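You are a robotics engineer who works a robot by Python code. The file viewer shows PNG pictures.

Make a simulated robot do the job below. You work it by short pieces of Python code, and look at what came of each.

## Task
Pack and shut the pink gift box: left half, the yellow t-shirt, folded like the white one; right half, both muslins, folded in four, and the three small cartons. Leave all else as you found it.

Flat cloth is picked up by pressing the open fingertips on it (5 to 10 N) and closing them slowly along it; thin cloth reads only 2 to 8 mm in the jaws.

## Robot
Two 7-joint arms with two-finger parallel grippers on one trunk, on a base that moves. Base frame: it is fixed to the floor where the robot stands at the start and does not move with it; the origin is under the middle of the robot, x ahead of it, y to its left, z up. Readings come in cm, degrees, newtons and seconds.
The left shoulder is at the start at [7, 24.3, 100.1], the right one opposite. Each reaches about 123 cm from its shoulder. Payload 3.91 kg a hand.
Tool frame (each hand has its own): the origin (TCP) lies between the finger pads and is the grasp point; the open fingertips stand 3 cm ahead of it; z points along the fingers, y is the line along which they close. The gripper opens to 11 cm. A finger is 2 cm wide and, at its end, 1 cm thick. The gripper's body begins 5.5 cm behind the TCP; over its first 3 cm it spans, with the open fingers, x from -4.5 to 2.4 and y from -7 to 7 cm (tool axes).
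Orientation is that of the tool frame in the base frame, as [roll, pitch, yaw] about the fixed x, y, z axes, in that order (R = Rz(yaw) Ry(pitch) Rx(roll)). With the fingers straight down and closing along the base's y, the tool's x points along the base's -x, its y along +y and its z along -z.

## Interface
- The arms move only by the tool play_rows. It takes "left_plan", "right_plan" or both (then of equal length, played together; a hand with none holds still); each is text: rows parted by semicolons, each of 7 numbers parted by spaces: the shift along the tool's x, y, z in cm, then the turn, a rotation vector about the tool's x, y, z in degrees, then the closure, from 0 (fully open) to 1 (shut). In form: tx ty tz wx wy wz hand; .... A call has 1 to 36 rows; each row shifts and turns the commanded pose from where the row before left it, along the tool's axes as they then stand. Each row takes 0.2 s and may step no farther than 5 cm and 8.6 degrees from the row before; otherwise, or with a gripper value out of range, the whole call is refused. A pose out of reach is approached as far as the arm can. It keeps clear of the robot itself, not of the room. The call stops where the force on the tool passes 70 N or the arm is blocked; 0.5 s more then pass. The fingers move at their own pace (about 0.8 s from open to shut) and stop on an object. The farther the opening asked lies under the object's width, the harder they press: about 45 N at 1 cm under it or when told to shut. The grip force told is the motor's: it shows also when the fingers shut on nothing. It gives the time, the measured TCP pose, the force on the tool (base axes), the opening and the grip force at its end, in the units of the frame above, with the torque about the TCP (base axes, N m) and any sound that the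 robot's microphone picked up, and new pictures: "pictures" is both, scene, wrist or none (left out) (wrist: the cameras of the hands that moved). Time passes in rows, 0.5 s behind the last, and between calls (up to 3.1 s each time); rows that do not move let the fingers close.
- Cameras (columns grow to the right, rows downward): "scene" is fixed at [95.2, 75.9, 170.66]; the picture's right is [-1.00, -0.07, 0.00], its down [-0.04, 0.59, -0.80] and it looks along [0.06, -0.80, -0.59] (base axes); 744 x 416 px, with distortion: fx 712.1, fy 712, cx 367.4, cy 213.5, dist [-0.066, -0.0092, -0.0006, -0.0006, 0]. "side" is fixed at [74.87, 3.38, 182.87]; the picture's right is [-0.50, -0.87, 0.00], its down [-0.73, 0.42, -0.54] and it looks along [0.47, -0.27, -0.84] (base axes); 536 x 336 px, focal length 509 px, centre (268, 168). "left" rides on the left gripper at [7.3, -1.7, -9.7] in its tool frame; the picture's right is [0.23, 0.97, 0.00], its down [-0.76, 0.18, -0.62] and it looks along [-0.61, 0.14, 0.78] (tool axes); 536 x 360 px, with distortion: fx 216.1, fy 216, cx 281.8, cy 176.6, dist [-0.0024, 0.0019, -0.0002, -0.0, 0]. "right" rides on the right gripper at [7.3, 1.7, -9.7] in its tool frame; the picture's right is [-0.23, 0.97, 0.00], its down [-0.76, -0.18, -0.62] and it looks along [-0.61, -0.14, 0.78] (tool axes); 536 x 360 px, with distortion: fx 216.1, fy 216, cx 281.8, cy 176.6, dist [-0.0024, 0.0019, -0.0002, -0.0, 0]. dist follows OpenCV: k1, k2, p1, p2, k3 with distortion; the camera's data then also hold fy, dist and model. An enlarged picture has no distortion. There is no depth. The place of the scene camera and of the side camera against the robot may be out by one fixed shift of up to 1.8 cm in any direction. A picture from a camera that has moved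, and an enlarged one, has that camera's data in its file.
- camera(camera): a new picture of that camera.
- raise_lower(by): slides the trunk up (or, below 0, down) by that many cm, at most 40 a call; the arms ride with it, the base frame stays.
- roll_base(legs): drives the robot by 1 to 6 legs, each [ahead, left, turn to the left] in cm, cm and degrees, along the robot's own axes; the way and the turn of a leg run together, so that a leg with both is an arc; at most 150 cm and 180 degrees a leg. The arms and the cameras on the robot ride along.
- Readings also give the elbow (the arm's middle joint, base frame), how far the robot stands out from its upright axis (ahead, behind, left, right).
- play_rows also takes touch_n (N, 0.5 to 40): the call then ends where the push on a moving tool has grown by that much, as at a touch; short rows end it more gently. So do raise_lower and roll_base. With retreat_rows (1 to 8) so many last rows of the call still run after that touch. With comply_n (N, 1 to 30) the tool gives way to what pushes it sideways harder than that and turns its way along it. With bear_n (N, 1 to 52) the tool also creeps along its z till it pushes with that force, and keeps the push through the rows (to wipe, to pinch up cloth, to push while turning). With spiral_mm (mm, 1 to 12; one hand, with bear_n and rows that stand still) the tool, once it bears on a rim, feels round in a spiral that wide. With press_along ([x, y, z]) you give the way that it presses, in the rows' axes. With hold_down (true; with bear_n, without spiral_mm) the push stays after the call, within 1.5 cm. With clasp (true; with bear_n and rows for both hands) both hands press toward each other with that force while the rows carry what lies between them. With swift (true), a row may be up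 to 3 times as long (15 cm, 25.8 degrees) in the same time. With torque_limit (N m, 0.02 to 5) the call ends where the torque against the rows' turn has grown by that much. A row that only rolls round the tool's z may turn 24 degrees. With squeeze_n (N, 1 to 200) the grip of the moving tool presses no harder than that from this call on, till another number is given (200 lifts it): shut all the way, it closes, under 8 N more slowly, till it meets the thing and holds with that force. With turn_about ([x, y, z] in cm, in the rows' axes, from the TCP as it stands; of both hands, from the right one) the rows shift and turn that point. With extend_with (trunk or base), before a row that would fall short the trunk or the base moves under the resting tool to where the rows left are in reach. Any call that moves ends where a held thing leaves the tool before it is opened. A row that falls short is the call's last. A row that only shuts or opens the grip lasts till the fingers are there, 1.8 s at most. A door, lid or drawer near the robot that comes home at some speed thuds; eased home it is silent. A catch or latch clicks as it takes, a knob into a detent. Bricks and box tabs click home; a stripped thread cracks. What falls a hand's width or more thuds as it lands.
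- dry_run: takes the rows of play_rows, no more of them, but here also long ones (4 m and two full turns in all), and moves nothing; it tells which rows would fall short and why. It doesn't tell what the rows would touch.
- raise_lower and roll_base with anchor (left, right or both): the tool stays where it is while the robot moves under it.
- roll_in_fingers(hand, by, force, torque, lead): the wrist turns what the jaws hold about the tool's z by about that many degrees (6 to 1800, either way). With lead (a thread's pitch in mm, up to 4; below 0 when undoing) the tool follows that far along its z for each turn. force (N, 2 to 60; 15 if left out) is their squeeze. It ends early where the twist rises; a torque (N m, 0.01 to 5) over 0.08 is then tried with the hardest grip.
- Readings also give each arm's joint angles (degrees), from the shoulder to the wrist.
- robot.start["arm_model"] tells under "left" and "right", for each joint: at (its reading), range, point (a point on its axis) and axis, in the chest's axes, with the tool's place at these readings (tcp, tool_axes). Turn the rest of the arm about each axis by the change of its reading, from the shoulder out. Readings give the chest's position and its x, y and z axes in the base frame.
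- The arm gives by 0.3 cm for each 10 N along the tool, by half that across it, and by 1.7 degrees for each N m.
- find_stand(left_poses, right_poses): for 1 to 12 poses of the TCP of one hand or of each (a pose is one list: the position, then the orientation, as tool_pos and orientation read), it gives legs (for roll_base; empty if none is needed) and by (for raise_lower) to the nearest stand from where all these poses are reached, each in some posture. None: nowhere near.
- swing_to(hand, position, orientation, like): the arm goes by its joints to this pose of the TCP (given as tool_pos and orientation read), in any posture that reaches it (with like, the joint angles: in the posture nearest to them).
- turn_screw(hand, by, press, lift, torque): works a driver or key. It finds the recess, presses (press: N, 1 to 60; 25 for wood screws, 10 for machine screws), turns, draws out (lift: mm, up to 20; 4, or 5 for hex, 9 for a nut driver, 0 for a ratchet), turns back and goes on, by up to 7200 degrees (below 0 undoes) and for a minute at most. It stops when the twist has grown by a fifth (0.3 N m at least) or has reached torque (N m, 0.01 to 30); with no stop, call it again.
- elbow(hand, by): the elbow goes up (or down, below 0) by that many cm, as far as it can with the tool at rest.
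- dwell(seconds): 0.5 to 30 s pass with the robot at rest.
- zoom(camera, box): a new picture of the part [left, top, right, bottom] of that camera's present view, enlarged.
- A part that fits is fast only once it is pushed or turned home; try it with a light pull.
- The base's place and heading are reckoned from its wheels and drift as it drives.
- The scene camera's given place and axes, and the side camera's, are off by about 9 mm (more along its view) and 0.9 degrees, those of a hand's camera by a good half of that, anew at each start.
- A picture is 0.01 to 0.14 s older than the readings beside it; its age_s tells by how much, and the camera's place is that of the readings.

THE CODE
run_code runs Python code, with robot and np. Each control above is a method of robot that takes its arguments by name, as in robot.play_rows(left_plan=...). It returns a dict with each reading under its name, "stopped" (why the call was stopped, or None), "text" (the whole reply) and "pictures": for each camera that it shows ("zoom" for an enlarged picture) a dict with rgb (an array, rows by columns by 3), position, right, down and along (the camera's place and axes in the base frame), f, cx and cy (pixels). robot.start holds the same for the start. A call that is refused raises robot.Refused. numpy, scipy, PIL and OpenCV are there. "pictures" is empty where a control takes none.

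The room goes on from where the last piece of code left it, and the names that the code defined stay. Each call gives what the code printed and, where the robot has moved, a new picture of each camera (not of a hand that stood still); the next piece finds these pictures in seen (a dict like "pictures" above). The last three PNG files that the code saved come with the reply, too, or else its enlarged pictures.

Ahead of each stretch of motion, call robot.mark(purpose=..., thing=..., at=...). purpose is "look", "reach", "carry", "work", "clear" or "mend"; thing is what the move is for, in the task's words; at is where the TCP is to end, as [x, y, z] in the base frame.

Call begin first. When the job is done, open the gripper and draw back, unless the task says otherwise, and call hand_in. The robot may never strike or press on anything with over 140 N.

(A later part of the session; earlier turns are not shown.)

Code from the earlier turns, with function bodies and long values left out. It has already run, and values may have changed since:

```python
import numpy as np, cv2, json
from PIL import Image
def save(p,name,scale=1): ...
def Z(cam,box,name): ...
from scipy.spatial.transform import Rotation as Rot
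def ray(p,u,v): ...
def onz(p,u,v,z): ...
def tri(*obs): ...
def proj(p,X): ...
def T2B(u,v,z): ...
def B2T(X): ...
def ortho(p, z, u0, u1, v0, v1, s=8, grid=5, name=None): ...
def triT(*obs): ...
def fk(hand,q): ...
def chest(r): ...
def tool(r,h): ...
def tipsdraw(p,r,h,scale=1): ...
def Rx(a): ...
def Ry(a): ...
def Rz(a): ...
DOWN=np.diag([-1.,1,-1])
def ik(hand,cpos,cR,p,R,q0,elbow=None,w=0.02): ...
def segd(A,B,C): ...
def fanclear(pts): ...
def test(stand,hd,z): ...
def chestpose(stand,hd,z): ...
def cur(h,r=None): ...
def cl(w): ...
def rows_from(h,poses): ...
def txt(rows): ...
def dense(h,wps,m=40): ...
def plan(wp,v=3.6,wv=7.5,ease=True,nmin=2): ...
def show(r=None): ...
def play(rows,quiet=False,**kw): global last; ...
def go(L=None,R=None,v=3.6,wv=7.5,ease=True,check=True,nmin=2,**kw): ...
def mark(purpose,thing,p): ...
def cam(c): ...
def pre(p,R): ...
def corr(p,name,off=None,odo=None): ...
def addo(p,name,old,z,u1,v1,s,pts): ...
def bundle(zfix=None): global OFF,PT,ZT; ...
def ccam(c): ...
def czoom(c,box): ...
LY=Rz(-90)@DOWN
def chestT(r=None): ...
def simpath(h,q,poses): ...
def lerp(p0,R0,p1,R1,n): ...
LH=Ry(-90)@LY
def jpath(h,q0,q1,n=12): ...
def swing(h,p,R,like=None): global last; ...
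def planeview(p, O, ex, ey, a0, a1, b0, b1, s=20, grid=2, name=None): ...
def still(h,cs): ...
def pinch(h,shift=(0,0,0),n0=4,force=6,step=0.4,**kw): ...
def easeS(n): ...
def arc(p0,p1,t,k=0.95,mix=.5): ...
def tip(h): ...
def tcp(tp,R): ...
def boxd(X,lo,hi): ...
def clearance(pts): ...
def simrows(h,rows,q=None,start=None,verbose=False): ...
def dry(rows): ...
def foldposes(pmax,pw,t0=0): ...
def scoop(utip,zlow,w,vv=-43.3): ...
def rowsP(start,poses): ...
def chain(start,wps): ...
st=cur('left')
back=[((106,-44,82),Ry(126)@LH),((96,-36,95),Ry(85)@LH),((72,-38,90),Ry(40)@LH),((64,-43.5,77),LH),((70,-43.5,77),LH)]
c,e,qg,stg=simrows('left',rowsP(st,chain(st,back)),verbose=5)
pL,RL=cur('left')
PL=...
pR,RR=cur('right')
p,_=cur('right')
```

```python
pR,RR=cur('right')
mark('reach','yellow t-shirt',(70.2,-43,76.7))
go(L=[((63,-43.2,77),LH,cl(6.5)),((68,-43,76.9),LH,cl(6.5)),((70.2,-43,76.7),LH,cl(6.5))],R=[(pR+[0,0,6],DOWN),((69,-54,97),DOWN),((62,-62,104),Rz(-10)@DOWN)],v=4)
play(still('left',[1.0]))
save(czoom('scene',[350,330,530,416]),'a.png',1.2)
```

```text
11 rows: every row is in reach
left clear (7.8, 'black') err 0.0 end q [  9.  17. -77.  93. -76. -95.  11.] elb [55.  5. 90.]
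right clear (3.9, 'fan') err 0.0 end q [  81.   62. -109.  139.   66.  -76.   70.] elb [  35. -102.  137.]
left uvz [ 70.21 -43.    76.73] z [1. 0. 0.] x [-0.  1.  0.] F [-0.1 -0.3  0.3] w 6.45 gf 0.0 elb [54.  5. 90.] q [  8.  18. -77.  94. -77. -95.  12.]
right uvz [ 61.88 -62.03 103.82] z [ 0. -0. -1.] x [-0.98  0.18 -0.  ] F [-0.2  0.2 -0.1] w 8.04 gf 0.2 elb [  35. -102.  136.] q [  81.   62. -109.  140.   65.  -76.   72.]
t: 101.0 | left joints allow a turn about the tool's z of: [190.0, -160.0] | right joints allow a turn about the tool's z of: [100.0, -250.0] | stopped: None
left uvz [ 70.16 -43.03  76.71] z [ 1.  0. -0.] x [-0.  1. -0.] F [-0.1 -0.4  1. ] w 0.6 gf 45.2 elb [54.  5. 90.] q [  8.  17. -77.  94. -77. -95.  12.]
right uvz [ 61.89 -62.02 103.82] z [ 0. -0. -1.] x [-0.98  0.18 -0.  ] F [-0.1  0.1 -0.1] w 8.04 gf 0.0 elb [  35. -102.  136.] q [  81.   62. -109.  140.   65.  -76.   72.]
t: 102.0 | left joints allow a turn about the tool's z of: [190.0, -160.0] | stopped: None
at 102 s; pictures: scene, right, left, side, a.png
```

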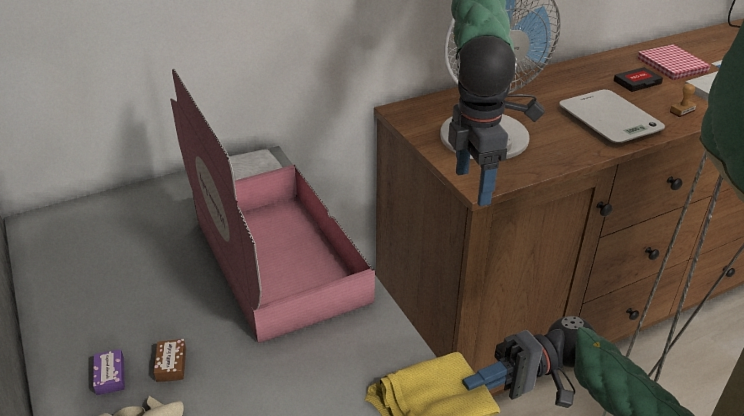

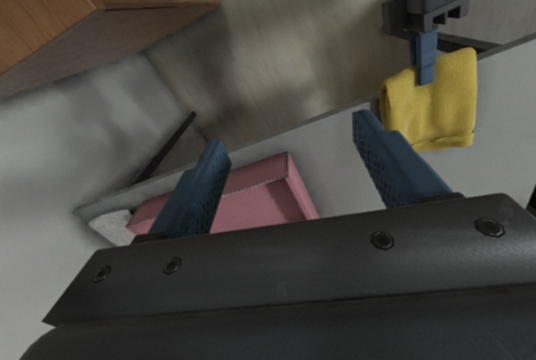

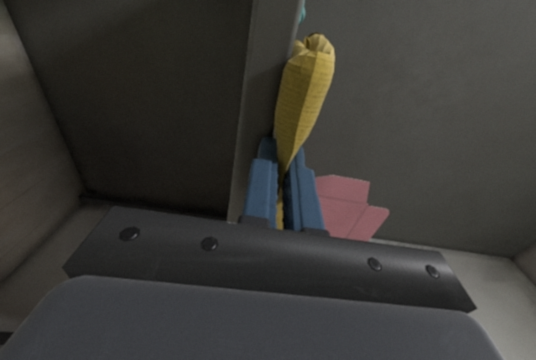

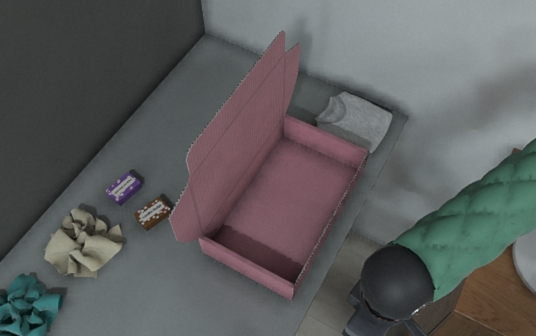

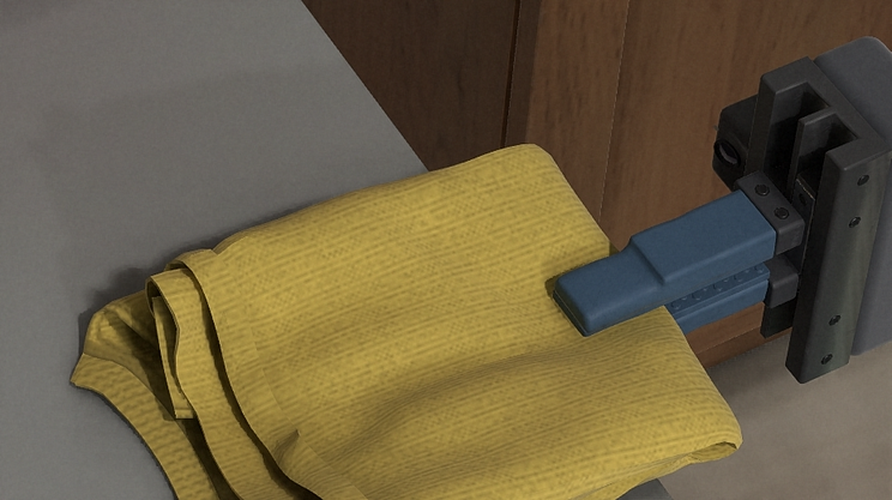

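```python
RF=Rz(180)@LY
def W_(tp,R,c=None): return (tcp(tp,R),R,c)
wp=[W_((74.2,-43,80),Ry(20)@LH),W_((79,-43,88),Ry(58)@LH),W_((83,-44,97),Ry(85)@LH),W_((85,-50,101.5),Rz(-35)@LY),W_((86,-62,101.5),Rz(-105)@LY),W_((87,-74,101),Ry(-8)@Rz(-168)@LY),W_((89,-77.5,99),Ry(-18)@RF)]
rows=plan({'left':wp},v=3.2,wv=8.2);print(len(rows['left']))
simrows('left',rows['left'],verbose=5)
r_=rows['left'];
def drylong(h,wps):
    p,R=cur(h);P=[(np.array(w[0],float),w[1],1) for w in wps];print(robot.dry_run(**{h+'_plan':txt(rows_from(h,P))})['text'])
drylong('left',wp+[W_((95,-77.5,92),Ry(-30)@RF),W_((82.5,-77.5,78),Ry(-18)@RF)])
```

```text
35
   0 [  8.  18. -76.  95. -74. -94.  10.] 0.0 [54.  5. 90.] (8.5, 'black')
   5 [  8.  19. -62. 116. -32. -96. -12.] 0.0 [56.  6. 91.] (10.0, 'black')
   10 [  30.   21.  -52.  118.   31. -115.   -9.] 0.0 [73.  2. 99.] (9.1, 'crates')
   15 [  43.   18.  -57.  109.   50. -114.  -37.] 0.0 [ 82.  -4. 106.] (16.2, 'crates')
   20 [  52.   14.  -65.  101.   55. -108.  -74.] 0.0 [ 85.  -9. 111.] (13.4, 'lid')
   25 [  59.    9.  -73.   92.   58. -102. -113.] 0.0 [ 88. -15. 116.] (12.3, 'lid')
   30 [  66.    2.  -81.   83.   59.  -96. -151.] 0.0 [ 88. -22. 121.] (12.4, 'lid')
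   34 [  70.   -4.  -89.   75.   53.  -90. -170.] 0.0 [ 87. -28. 124.] (12.7, 'lid')
left clear (8.5, 'black') err 0.0 end q [  70.   -4.  -89.   75.   53.  -90. -170.] elb [ 87. -28. 124.]
every row is in reach
at 102 s; pictures: scene, side
```

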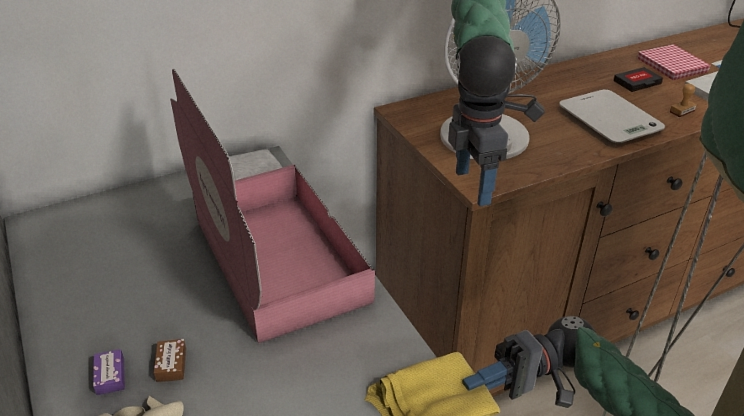

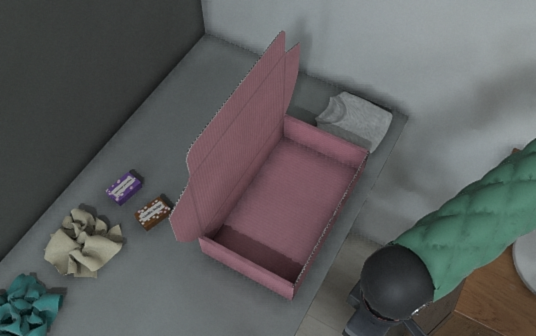

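```python
if dry(rows):
    mark('carry','yellow t-shirt',wp[-1][0]);play(rows)
    save(czoom('scene',[170,80,400,340]),'a.png',1.5);save(czoom('right',[100,60,400,260]),'b.png',1.6)
```

```text
35 rows: every row is in reach
left clear (8.5, 'black') err 0.0 end q [  70.   -4.  -89.   75.   53.  -90. -170.] elb [ 87. -28. 124.]
left uvz [ 87.97 -77.56 101.78] z [ 0.31  0.   -0.95] x [-0. -1. -0.] F [-0.1  0.1 -0.6] w 0.45 gf 44.9 elb [ 89. -28. 129.] q [  77.   -3.  -97.   78.   60.  -85. -165.]
right uvz [ 61.92 -61.91 103.87] z [ 0. -0. -1.] x [-0.98  0.18 -0.  ] F [ 0.1 -0.2 -0.1] w 8.04 gf 0.2 elb [  35. -102.  136.] q [  81.   62. -109.  141.   65.  -77.   72.]
t: 110.0 | left joints allow a turn about the tool's z of: [10.0, -270.0] | stopped: None
at 111 s; pictures: scene, left, side, a.png, b.png
```

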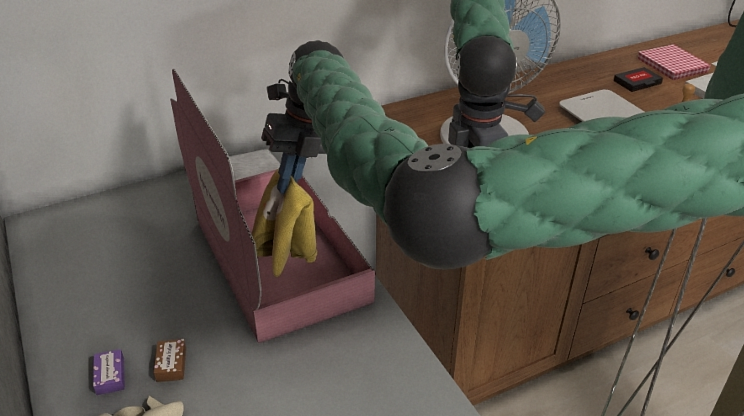

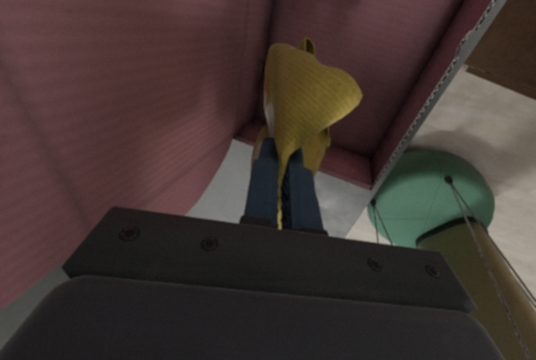

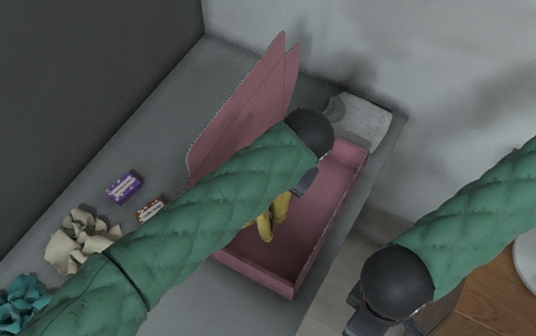

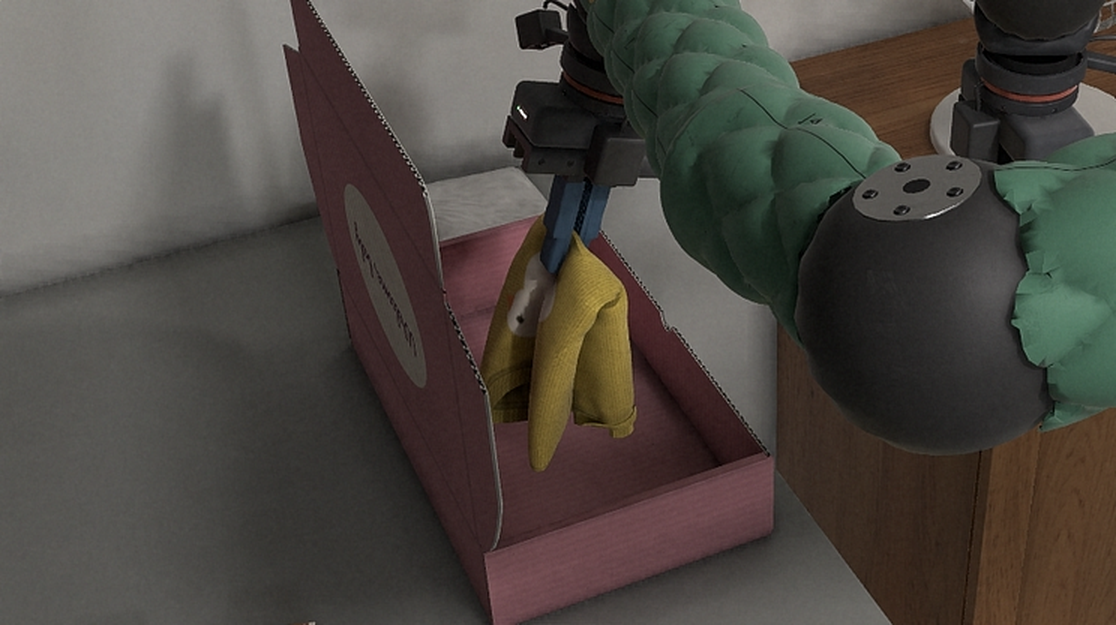

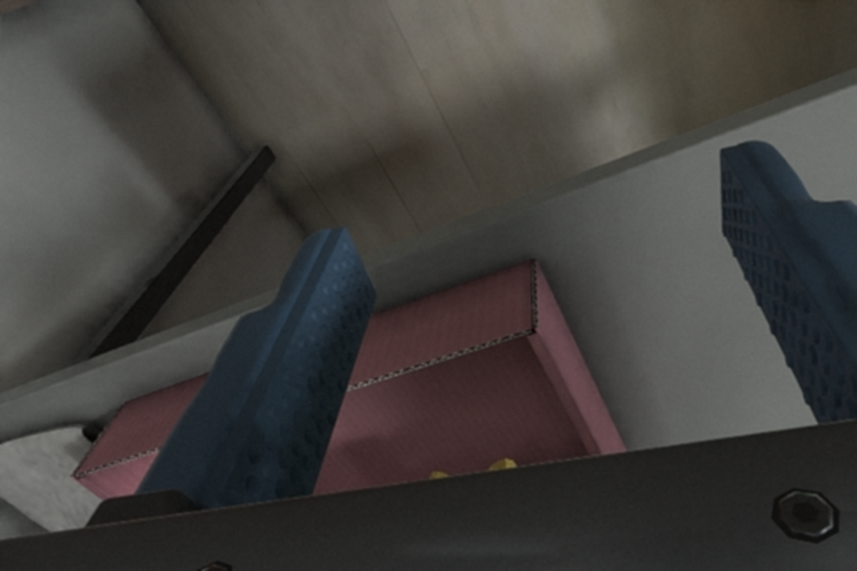

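```python
za=czoom('scene',[235,160,335,290]);zb=czoom('side',[230,170,320,255]);zc=czoom('left',[220,20,400,200])
save(za,'a.png',1.5);save(zb,'b.png',1.8);save(zc,'c.png',1.8)
```

```text
at 112 s; pictures: a.png, b.png, c.png
```

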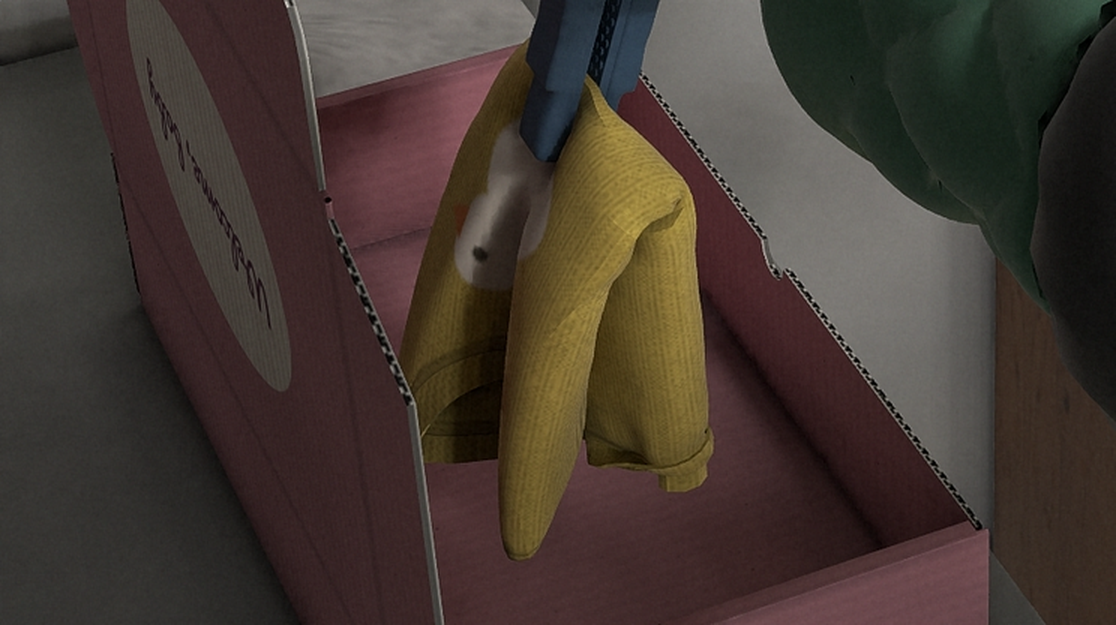

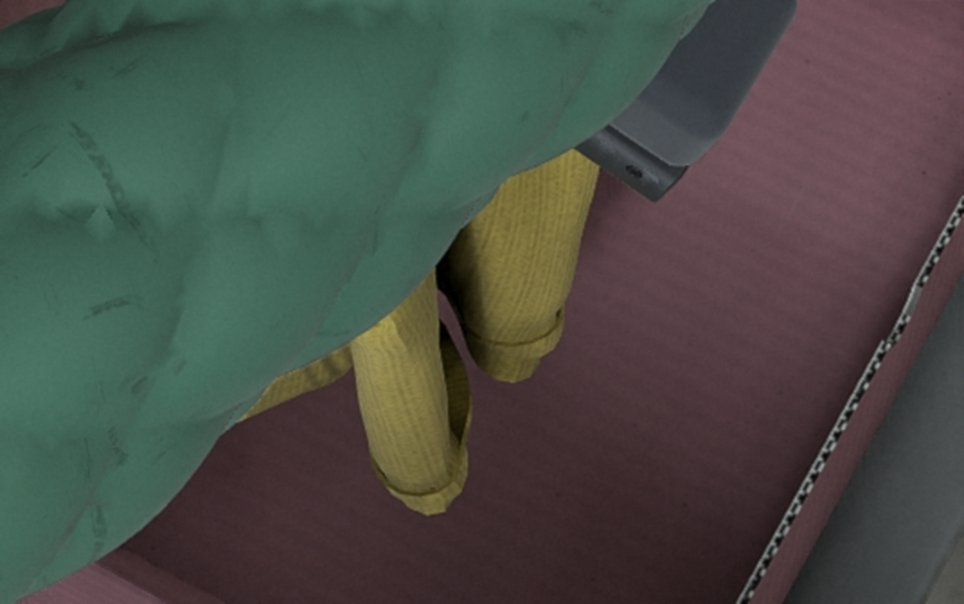

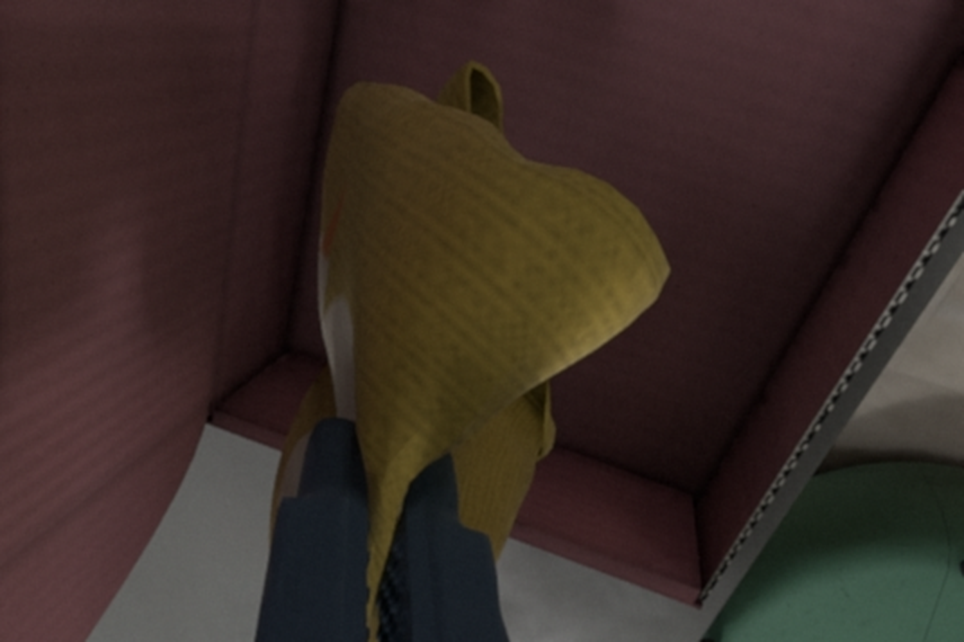

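```python
print('left leg bottom',triT((za,682/1.5,490/1.5),(zb,430/1.8,515/1.8)))
print('left top corner',triT((za,688/1.5,192/1.5),(zb,385/1.8,320/1.8)))
for z in (84,85,86,87): print(z,'right leg',B2T(onz(zb,515/1.8,382/1.8,z)).round(1),'left leg',B2T(onz(zc,545/1.8,455/1.8,z)).round(1),'R shoulder',B2T(onz(zc,475/1.8,65/1.8,z-2)).round(1),'L shoulder',B2T(onz(za,520/1.5,558/1.5,z-2)).round(1))
rr=ccam('right');zr=czoom('right',[200,180,330,260]);save(zr,'a.png',1.5)
for z in(96,97,98,99):print(z,'R top corner',B2T(onz(zc,668/1.8,270/1.8,z)).round(1),B2T(onz(zb,595/1.8,175/1.8,z)).round(1))
```

```text
left leg bottom (array([ 86.3, -74. ,  84.3]), [0.34, 0.34])
left top corner (array([ 86.4, -72. ,  99.7]), [0.09, 0.09])
84 right leg [ 86.  -78.8  84. ] left leg [ 85.5 -71.8  84. ] R shoulder [ 92.3 -83.1  82. ] L shoulder [ 92.6 -76.   82. ]
85 right leg [ 85.8 -78.4  85. ] left leg [ 85.5 -72.3  85. ] R shoulder [ 92.1 -83.2  83. ] L shoulder [ 92.9 -74.9  83. ]
86 right leg [ 85.6 -78.   86. ] left leg [ 85.6 -72.8  86. ] R shoulder [ 92.  -83.3  84. ] L shoulder [ 93.2 -73.9  84. ]
87 right leg [ 85.4 -77.5  87. ] left leg [ 85.6 -73.3  87. ] R shoulder [ 91.8 -83.4  85. ] L shoulder [ 93.5 -72.8  85. ]
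96 R top corner [ 85.2 -82.   96. ] [ 84.5 -80.2  96. ]
97 R top corner [ 85.3 -82.2  97. ] [ 84.3 -79.6  97. ]
98 R top corner [ 85.4 -82.4  98. ] [ 84.1 -79.1  98. ]
99 R top corner [ 85.5 -82.6  99. ] [ 83.9 -78.6  99. ]
at 112 s; pictures: a.png
```

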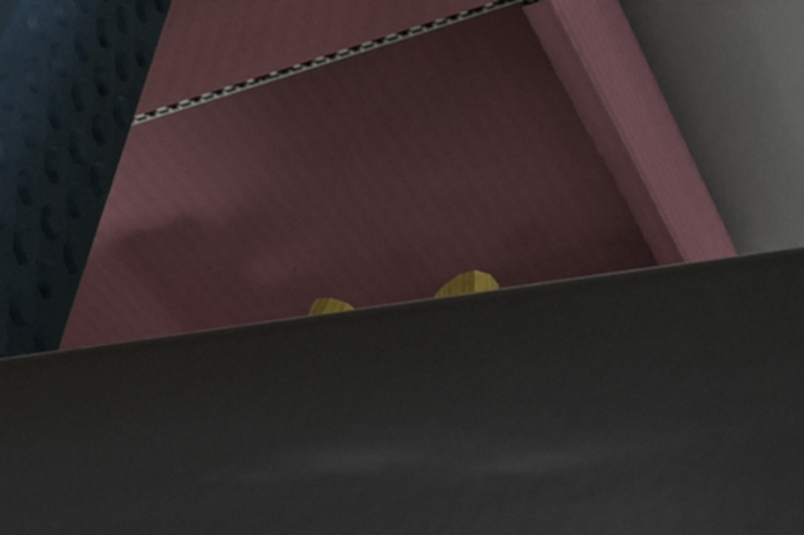

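```python
wpL=[W_((84,-77.5,101),Rz(-150)@LY),W_((74,-77.5,101),Rz(-70)@LY),W_((69,-77.5,97),Rz(-8)@LY),W_((69,-77.5,86),LY)]
for tgt in [(63,-101,104),(64,-103,108),(66,-105,106)]:
    wpR=[((62,-85,106),Rz(-5)@DOWN),(np.array(tgt)+[0,2,0],DOWN),(tgt,DOWN),(tgt,DOWN)]
    rows=plan({'left':wpL,'right':wpR},v=3.2,wv=8.2)
    dry(rows)
```

```text
31 rows: every row is in reach
left clear (12.8, 'lid') err 0.0 end q [ 45.  -8. -77.  78.  42. -96.   8.] elb [ 74. -28. 105.]
right clear (1.8, 'fan') err 0.0 end q [  87.   83. -108.  109.   82.  -70.    7.] elb [  16. -103.  140.]
TOO NEAR
31 rows: every row is in reach
left clear (12.8, 'lid') err 0.0 end q [ 45.  -8. -77.  78.  42. -96.   8.] elb [ 74. -28. 105.]
right clear (2.8, 'fan') err 0.0 end q [  89.   84. -106.  107.   85.  -74.    4.] elb [  16. -103.  141.]
31 rows: every row is in reach
left clear (12.8, 'lid') err 0.0 end q [ 45.  -8. -77.  78.  42. -96.   8.] elb [ 74. -28. 105.]
right clear (2.7, 'fan') err 0.0 end q [  88.   81. -106.  103.   85.  -72.    2.] elb [  18. -103.  141.]
at 112 s; pictures: scene, side
```

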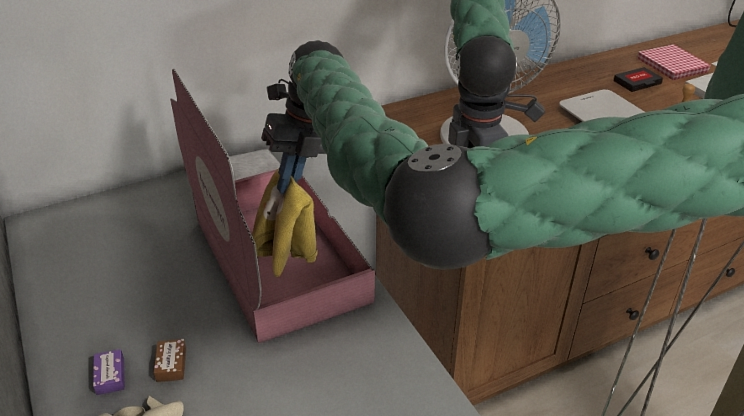

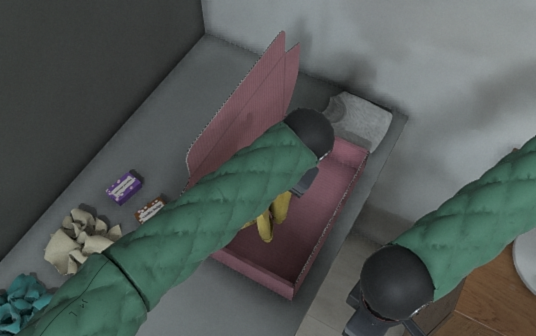

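```python
tgt=(68,-103,119)
wpR=[((64,-80,116),Rz(-5)@DOWN),(np.array(tgt)+[0,2,0],DOWN),(tgt,DOWN),(tgt,DOWN)]
rows=plan({'left':wpL,'right':wpR},v=3.2,wv=8.2)
if dry(rows):
    mark('mend','yellow t-shirt',wpL[-1][0]);play(rows)
    save(czoom('scene',[330,220,500,400]),'a.png',1.5);save(czoom('right',[300,0,536,200]),'b.png',1.6)
```

```text
30 rows: every row is in reach
left clear (12.8, 'lid') err 0.0 end q [ 45.  -8. -77.  78.  42. -96.   8.] elb [ 74. -28. 105.]
right clear (4.0, 'fan') err 0.0 end q [  95.   81. -100.  106.   89.  -85.    5.] elb [  18. -103.  142.]
left uvz [ 68.98 -77.52  89.  ] z [ 0.  0. -1.] x [0.01 1.   0.  ] F [ 0.1  0.  -0.2] w 0.42 gf 44.8 elb [ 76. -27. 108.] q [ 49.  -7. -81.  80.  47. -94.  12.]
right uvz [  68.08 -103.03  118.82] z [-0.    0.01 -1.  ] x [-1. -0.  0.] F [-0.1  0.4 -0.1] w 8.04 gf 0.1 elb [  18. -103.  143.] q [ 95.  82. -99. 107.  89. -86.   5.]
t: 118.5 | left joints allow a turn about the tool's z of: [190.0, -100.0] | right joints allow a turn about the tool's z of: [160.0, -170.0] | stopped: None
at 119 s; pictures: scene, right, left, side, a.png, b.png
```

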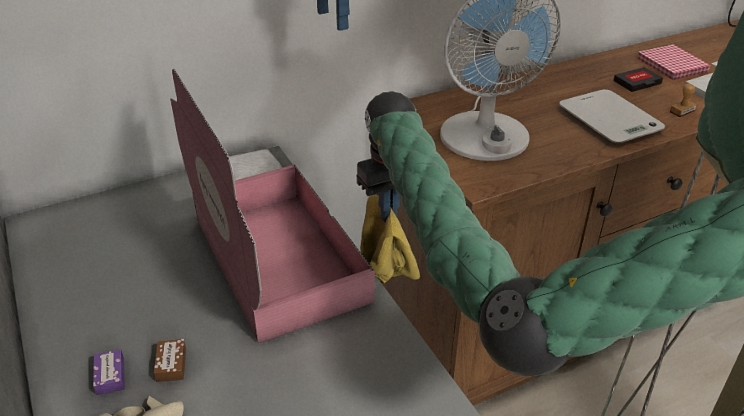

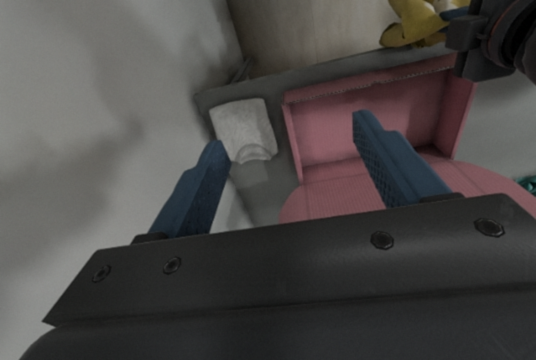

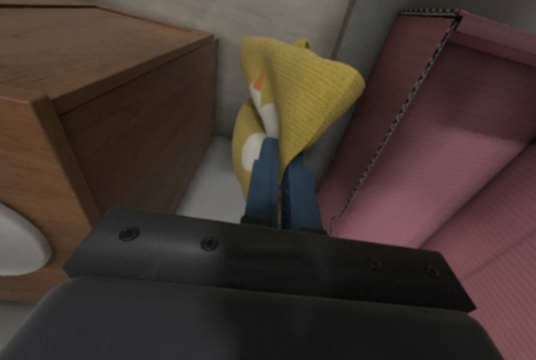

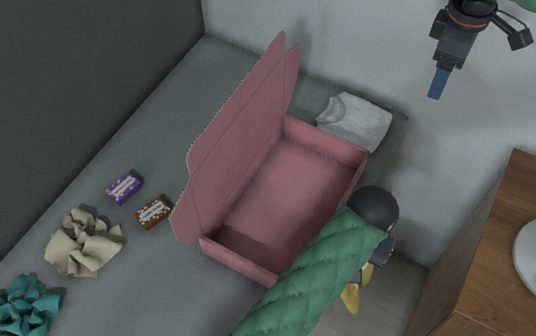

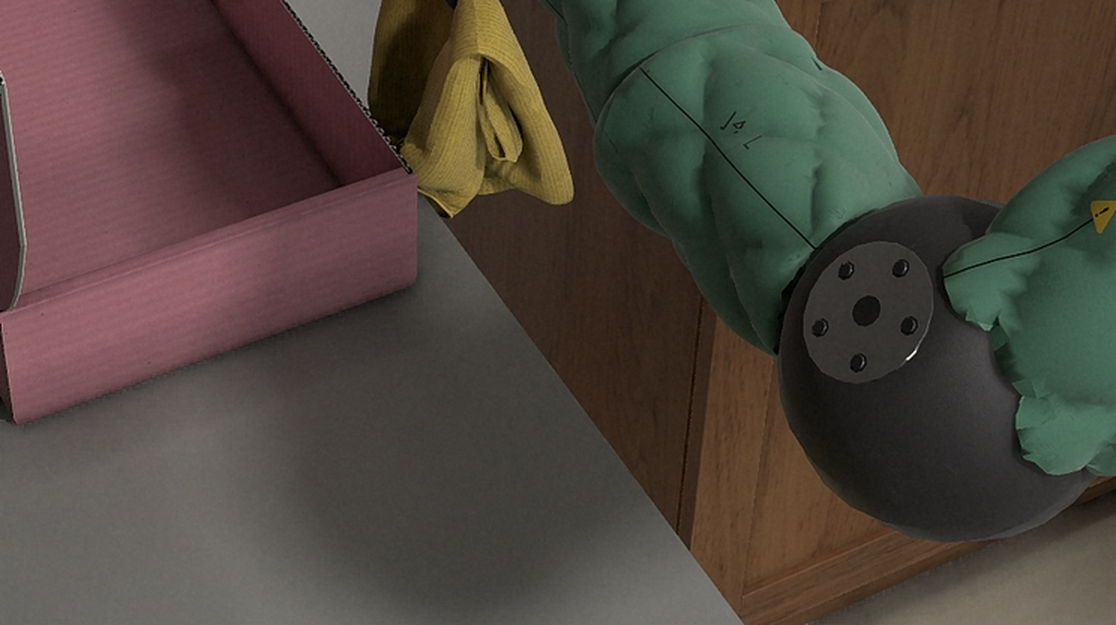

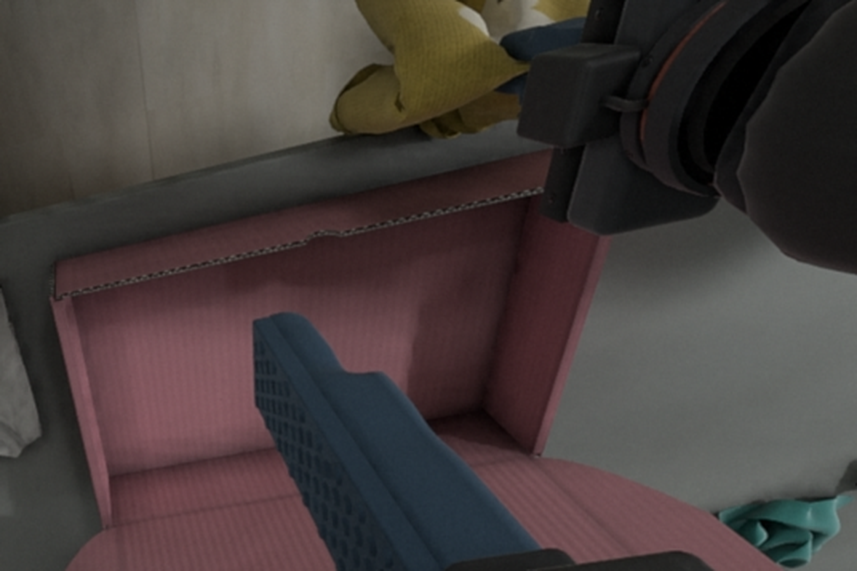

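```python
za=czoom('scene',[345,190,435,295]);zb=czoom('right',[360,0,470,70]);zc=czoom('left',[210,15,390,200])
save(za,'a.png',1.5);save(zb,'b.png',1.8);save(zc,'c.png',1.8)
```

```text
at 120 s; pictures: a.png, b.png, c.png
```

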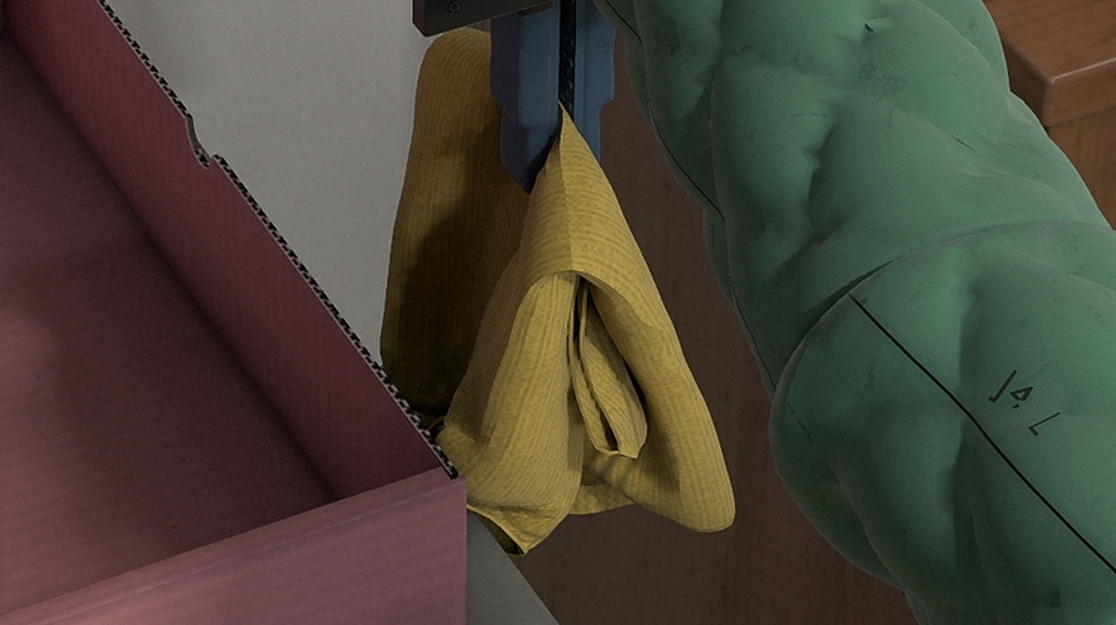

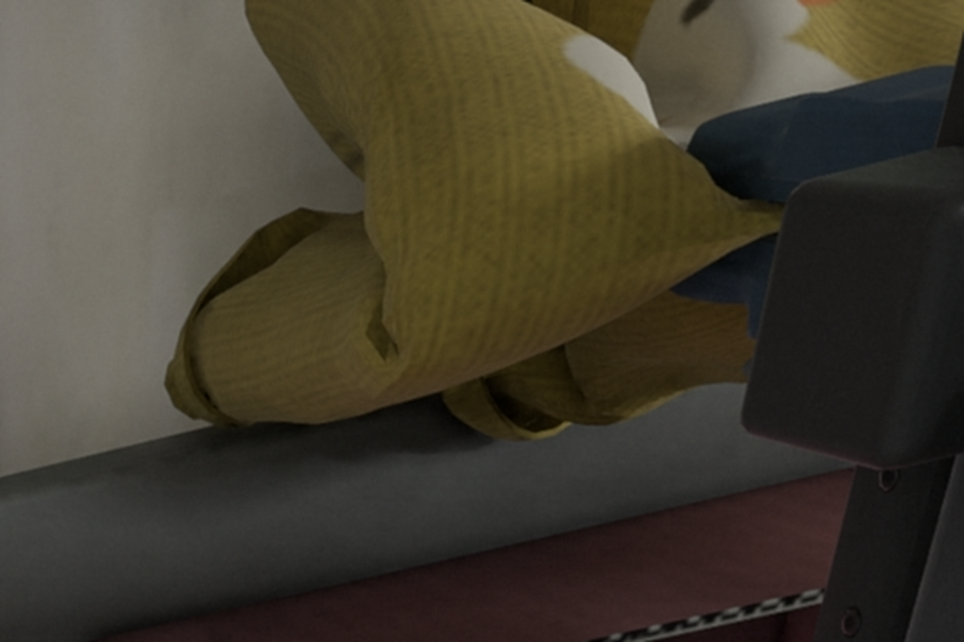

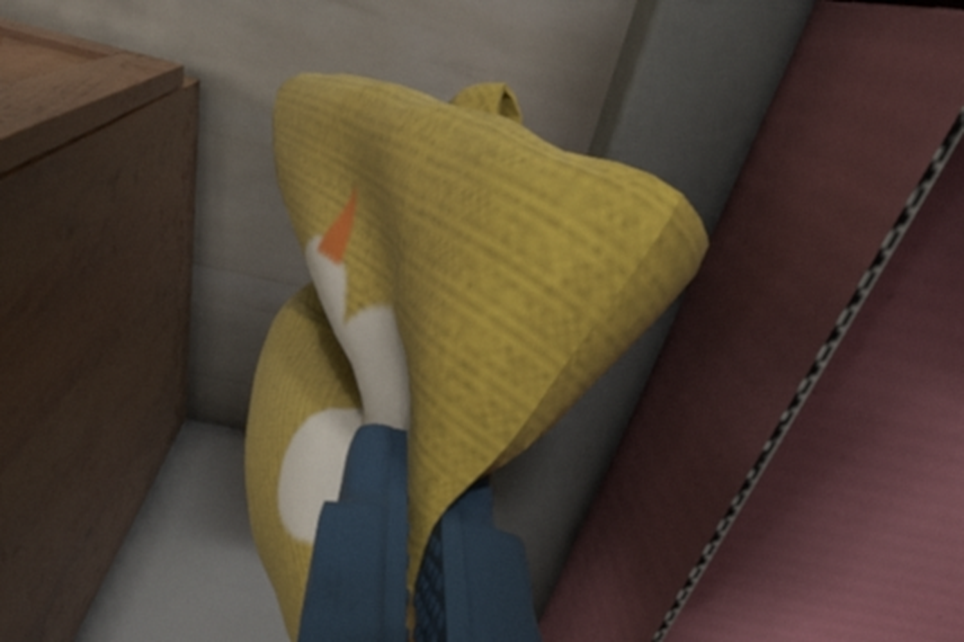

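```python
mark('mend','yellow t-shirt',(65.5,-77.5,88))
go(L=[W_((65.3,-77.5,85.5),LY)],v=1.5)
save(czoom('scene',[345,190,455,305]),'a.png',1.3)
mark('carry','yellow t-shirt',(83,-77.5,86.5))
go(L=[W_((73,-77.5,85.3),LY),W_((78.5,-77.5,85.3),LY),W_((83.5,-77.5,83.5),LY)],v=1.4)
save(czoom('scene',[260,190,400,320]),'b.png',1.5);save(czoom('right',[300,0,470,130]),'c.png',1.8)
```

```text
5 rows: every row is in reach
left clear (19.3, 'fan') err 0.0 end q [ 47.  -8. -82.  80.  46. -94.  14.] elb [ 75. -28. 107.]
left uvz [ 65.23 -77.56  88.5 ] z [-0.  0. -1.] x [-0.  1.  0.] F [ 0.5  0.2 -0.2] w 0.42 gf 45.1 elb [ 75. -28. 106.] q [ 47.  -8. -82.  81.  45. -95.  15.]
right uvz [  68.08 -103.05  118.82] z [-0.    0.01 -1.  ] x [-1. -0.  0.] F [-0.1  0.5 -0.1] w 8.04 gf 0.1 elb [  18. -103.  143.] q [ 95.  82. -99. 107.  89. -86.   5.]
t: 121.1 | left joints allow a turn about the tool's z of: [200.0, -90.0] | stopped: None
16 rows: every row is in reach
left clear (11.0, 'lid') err 0.0 end q [ 53.  -6. -78.  65.  50. -87.  -2.] elb [ 79. -28. 110.]
left uvz [ 83.39 -77.47  86.94] z [ 0. -0. -1.] x [ 0.  1. -0.] F [-3.2  0.3 10.5] w 0.42 gf 44.8 elb [ 79. -27. 111.] q [ 53.  -6. -78.  67.  50. -88.  -1.]
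right uvz [  67.97 -102.99  118.89] z [-0.    0.01 -1.  ] x [-1.  0.  0.] F [-0.1  0.3 -0.2] w 8.04 gf 0.1 elb [  17. -103.  143.] q [ 95.  82. -99. 107.  89. -86.   5.]
t: 124.9 | left joints allow a turn about the tool's z of: [180.0, -150.0] | stopped: None
at 125 s; pictures: scene, left, side, a.png, b.png, c.png
```

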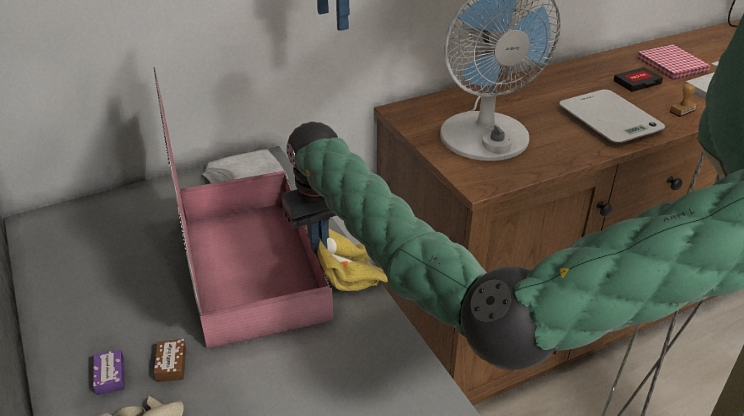

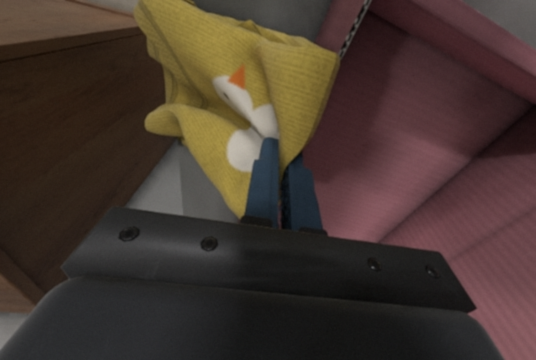

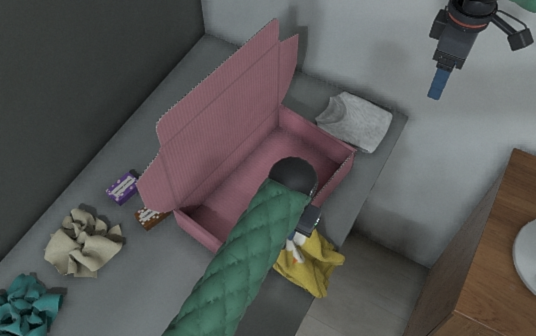

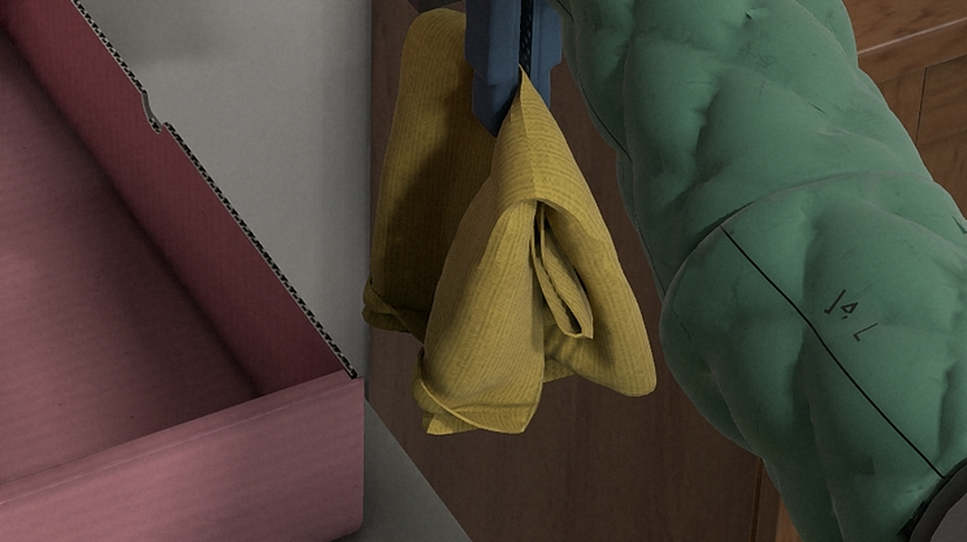

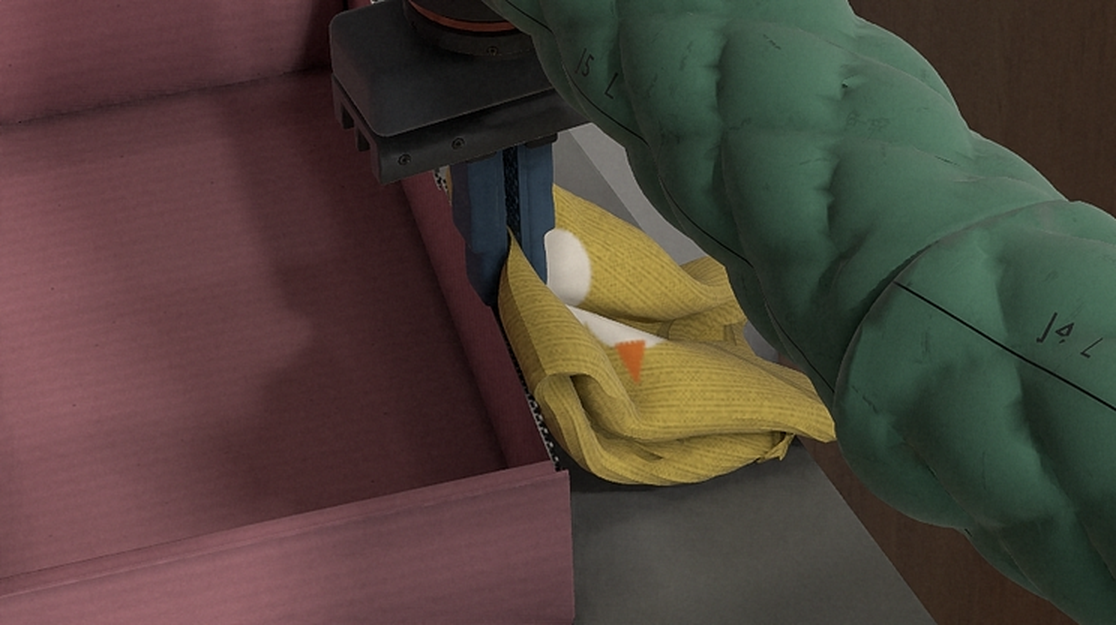

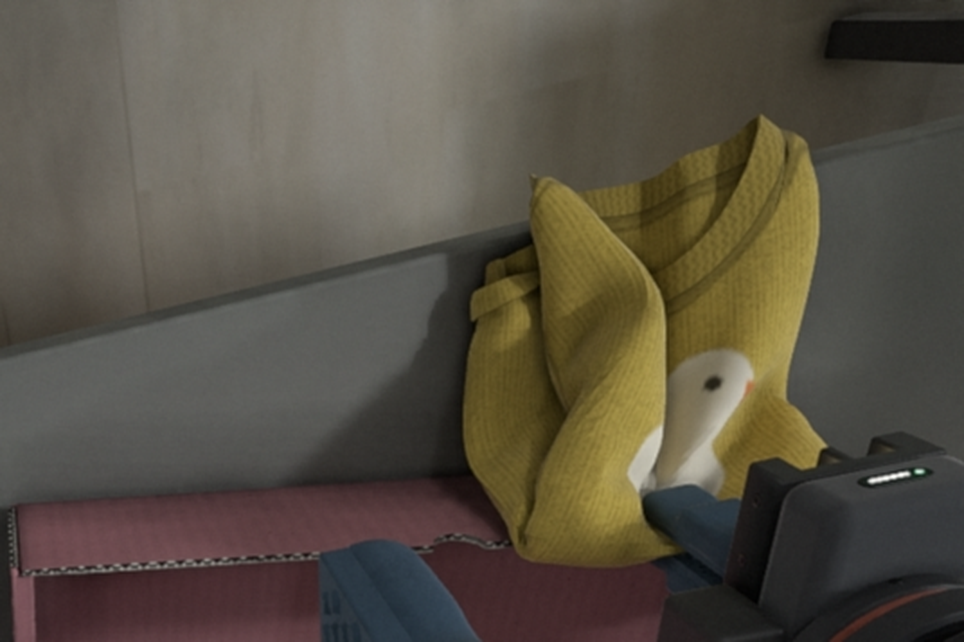

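```python
p,R=cur('left')
mark('mend','pink gift box',p+[0,0,1.6])
go(L=[(p+[0,0,1.6],LY)],v=1.0)
s1=ccam('scene');s2=ccam('side');r1=ccam('right')
A=ortho(s2,83.2,65,130,-130,-55,11);B=ortho(s1,83.2,65,130,-130,-55,11)
Image.fromarray(np.hstack([A,B])).save('a.png')
ortho(r1,83.2,60,125,-130,-55,12,name='b.png');ortho(s2,77,65,135,-130,-55,12,name='c.png');
```

```text
4 rows: every row is in reach
left clear (11.1, 'lid') err 0.0 end q [ 54.  -6. -78.  66.  51. -88.  -1.] elb [ 79. -28. 111.]
left uvz [ 83.53 -77.35  88.08] z [-0. -0. -1.] x [-0.01  1.    0.  ] F [ 0.5  0.2 -0.2] w 0.42 gf 45.2 elb [ 80. -27. 111.] q [ 53.  -5. -78.  68.  50. -89.  -0.]
right uvz [  68.07 -103.03  118.84] z [-0.    0.01 -1.  ] x [-1. -0.  0.] F [-0.3  0.1  0.1] w 8.04 gf 0.1 elb [  17. -103.  143.] q [ 95.  82. -99. 107.  89. -86.   5.]
t: 127.4 | left joints allow a turn about the tool's z of: [180.0, -150.0] | stopped: None
at 128 s; pictures: scene, left, side, a.png, b.png, c.png
```

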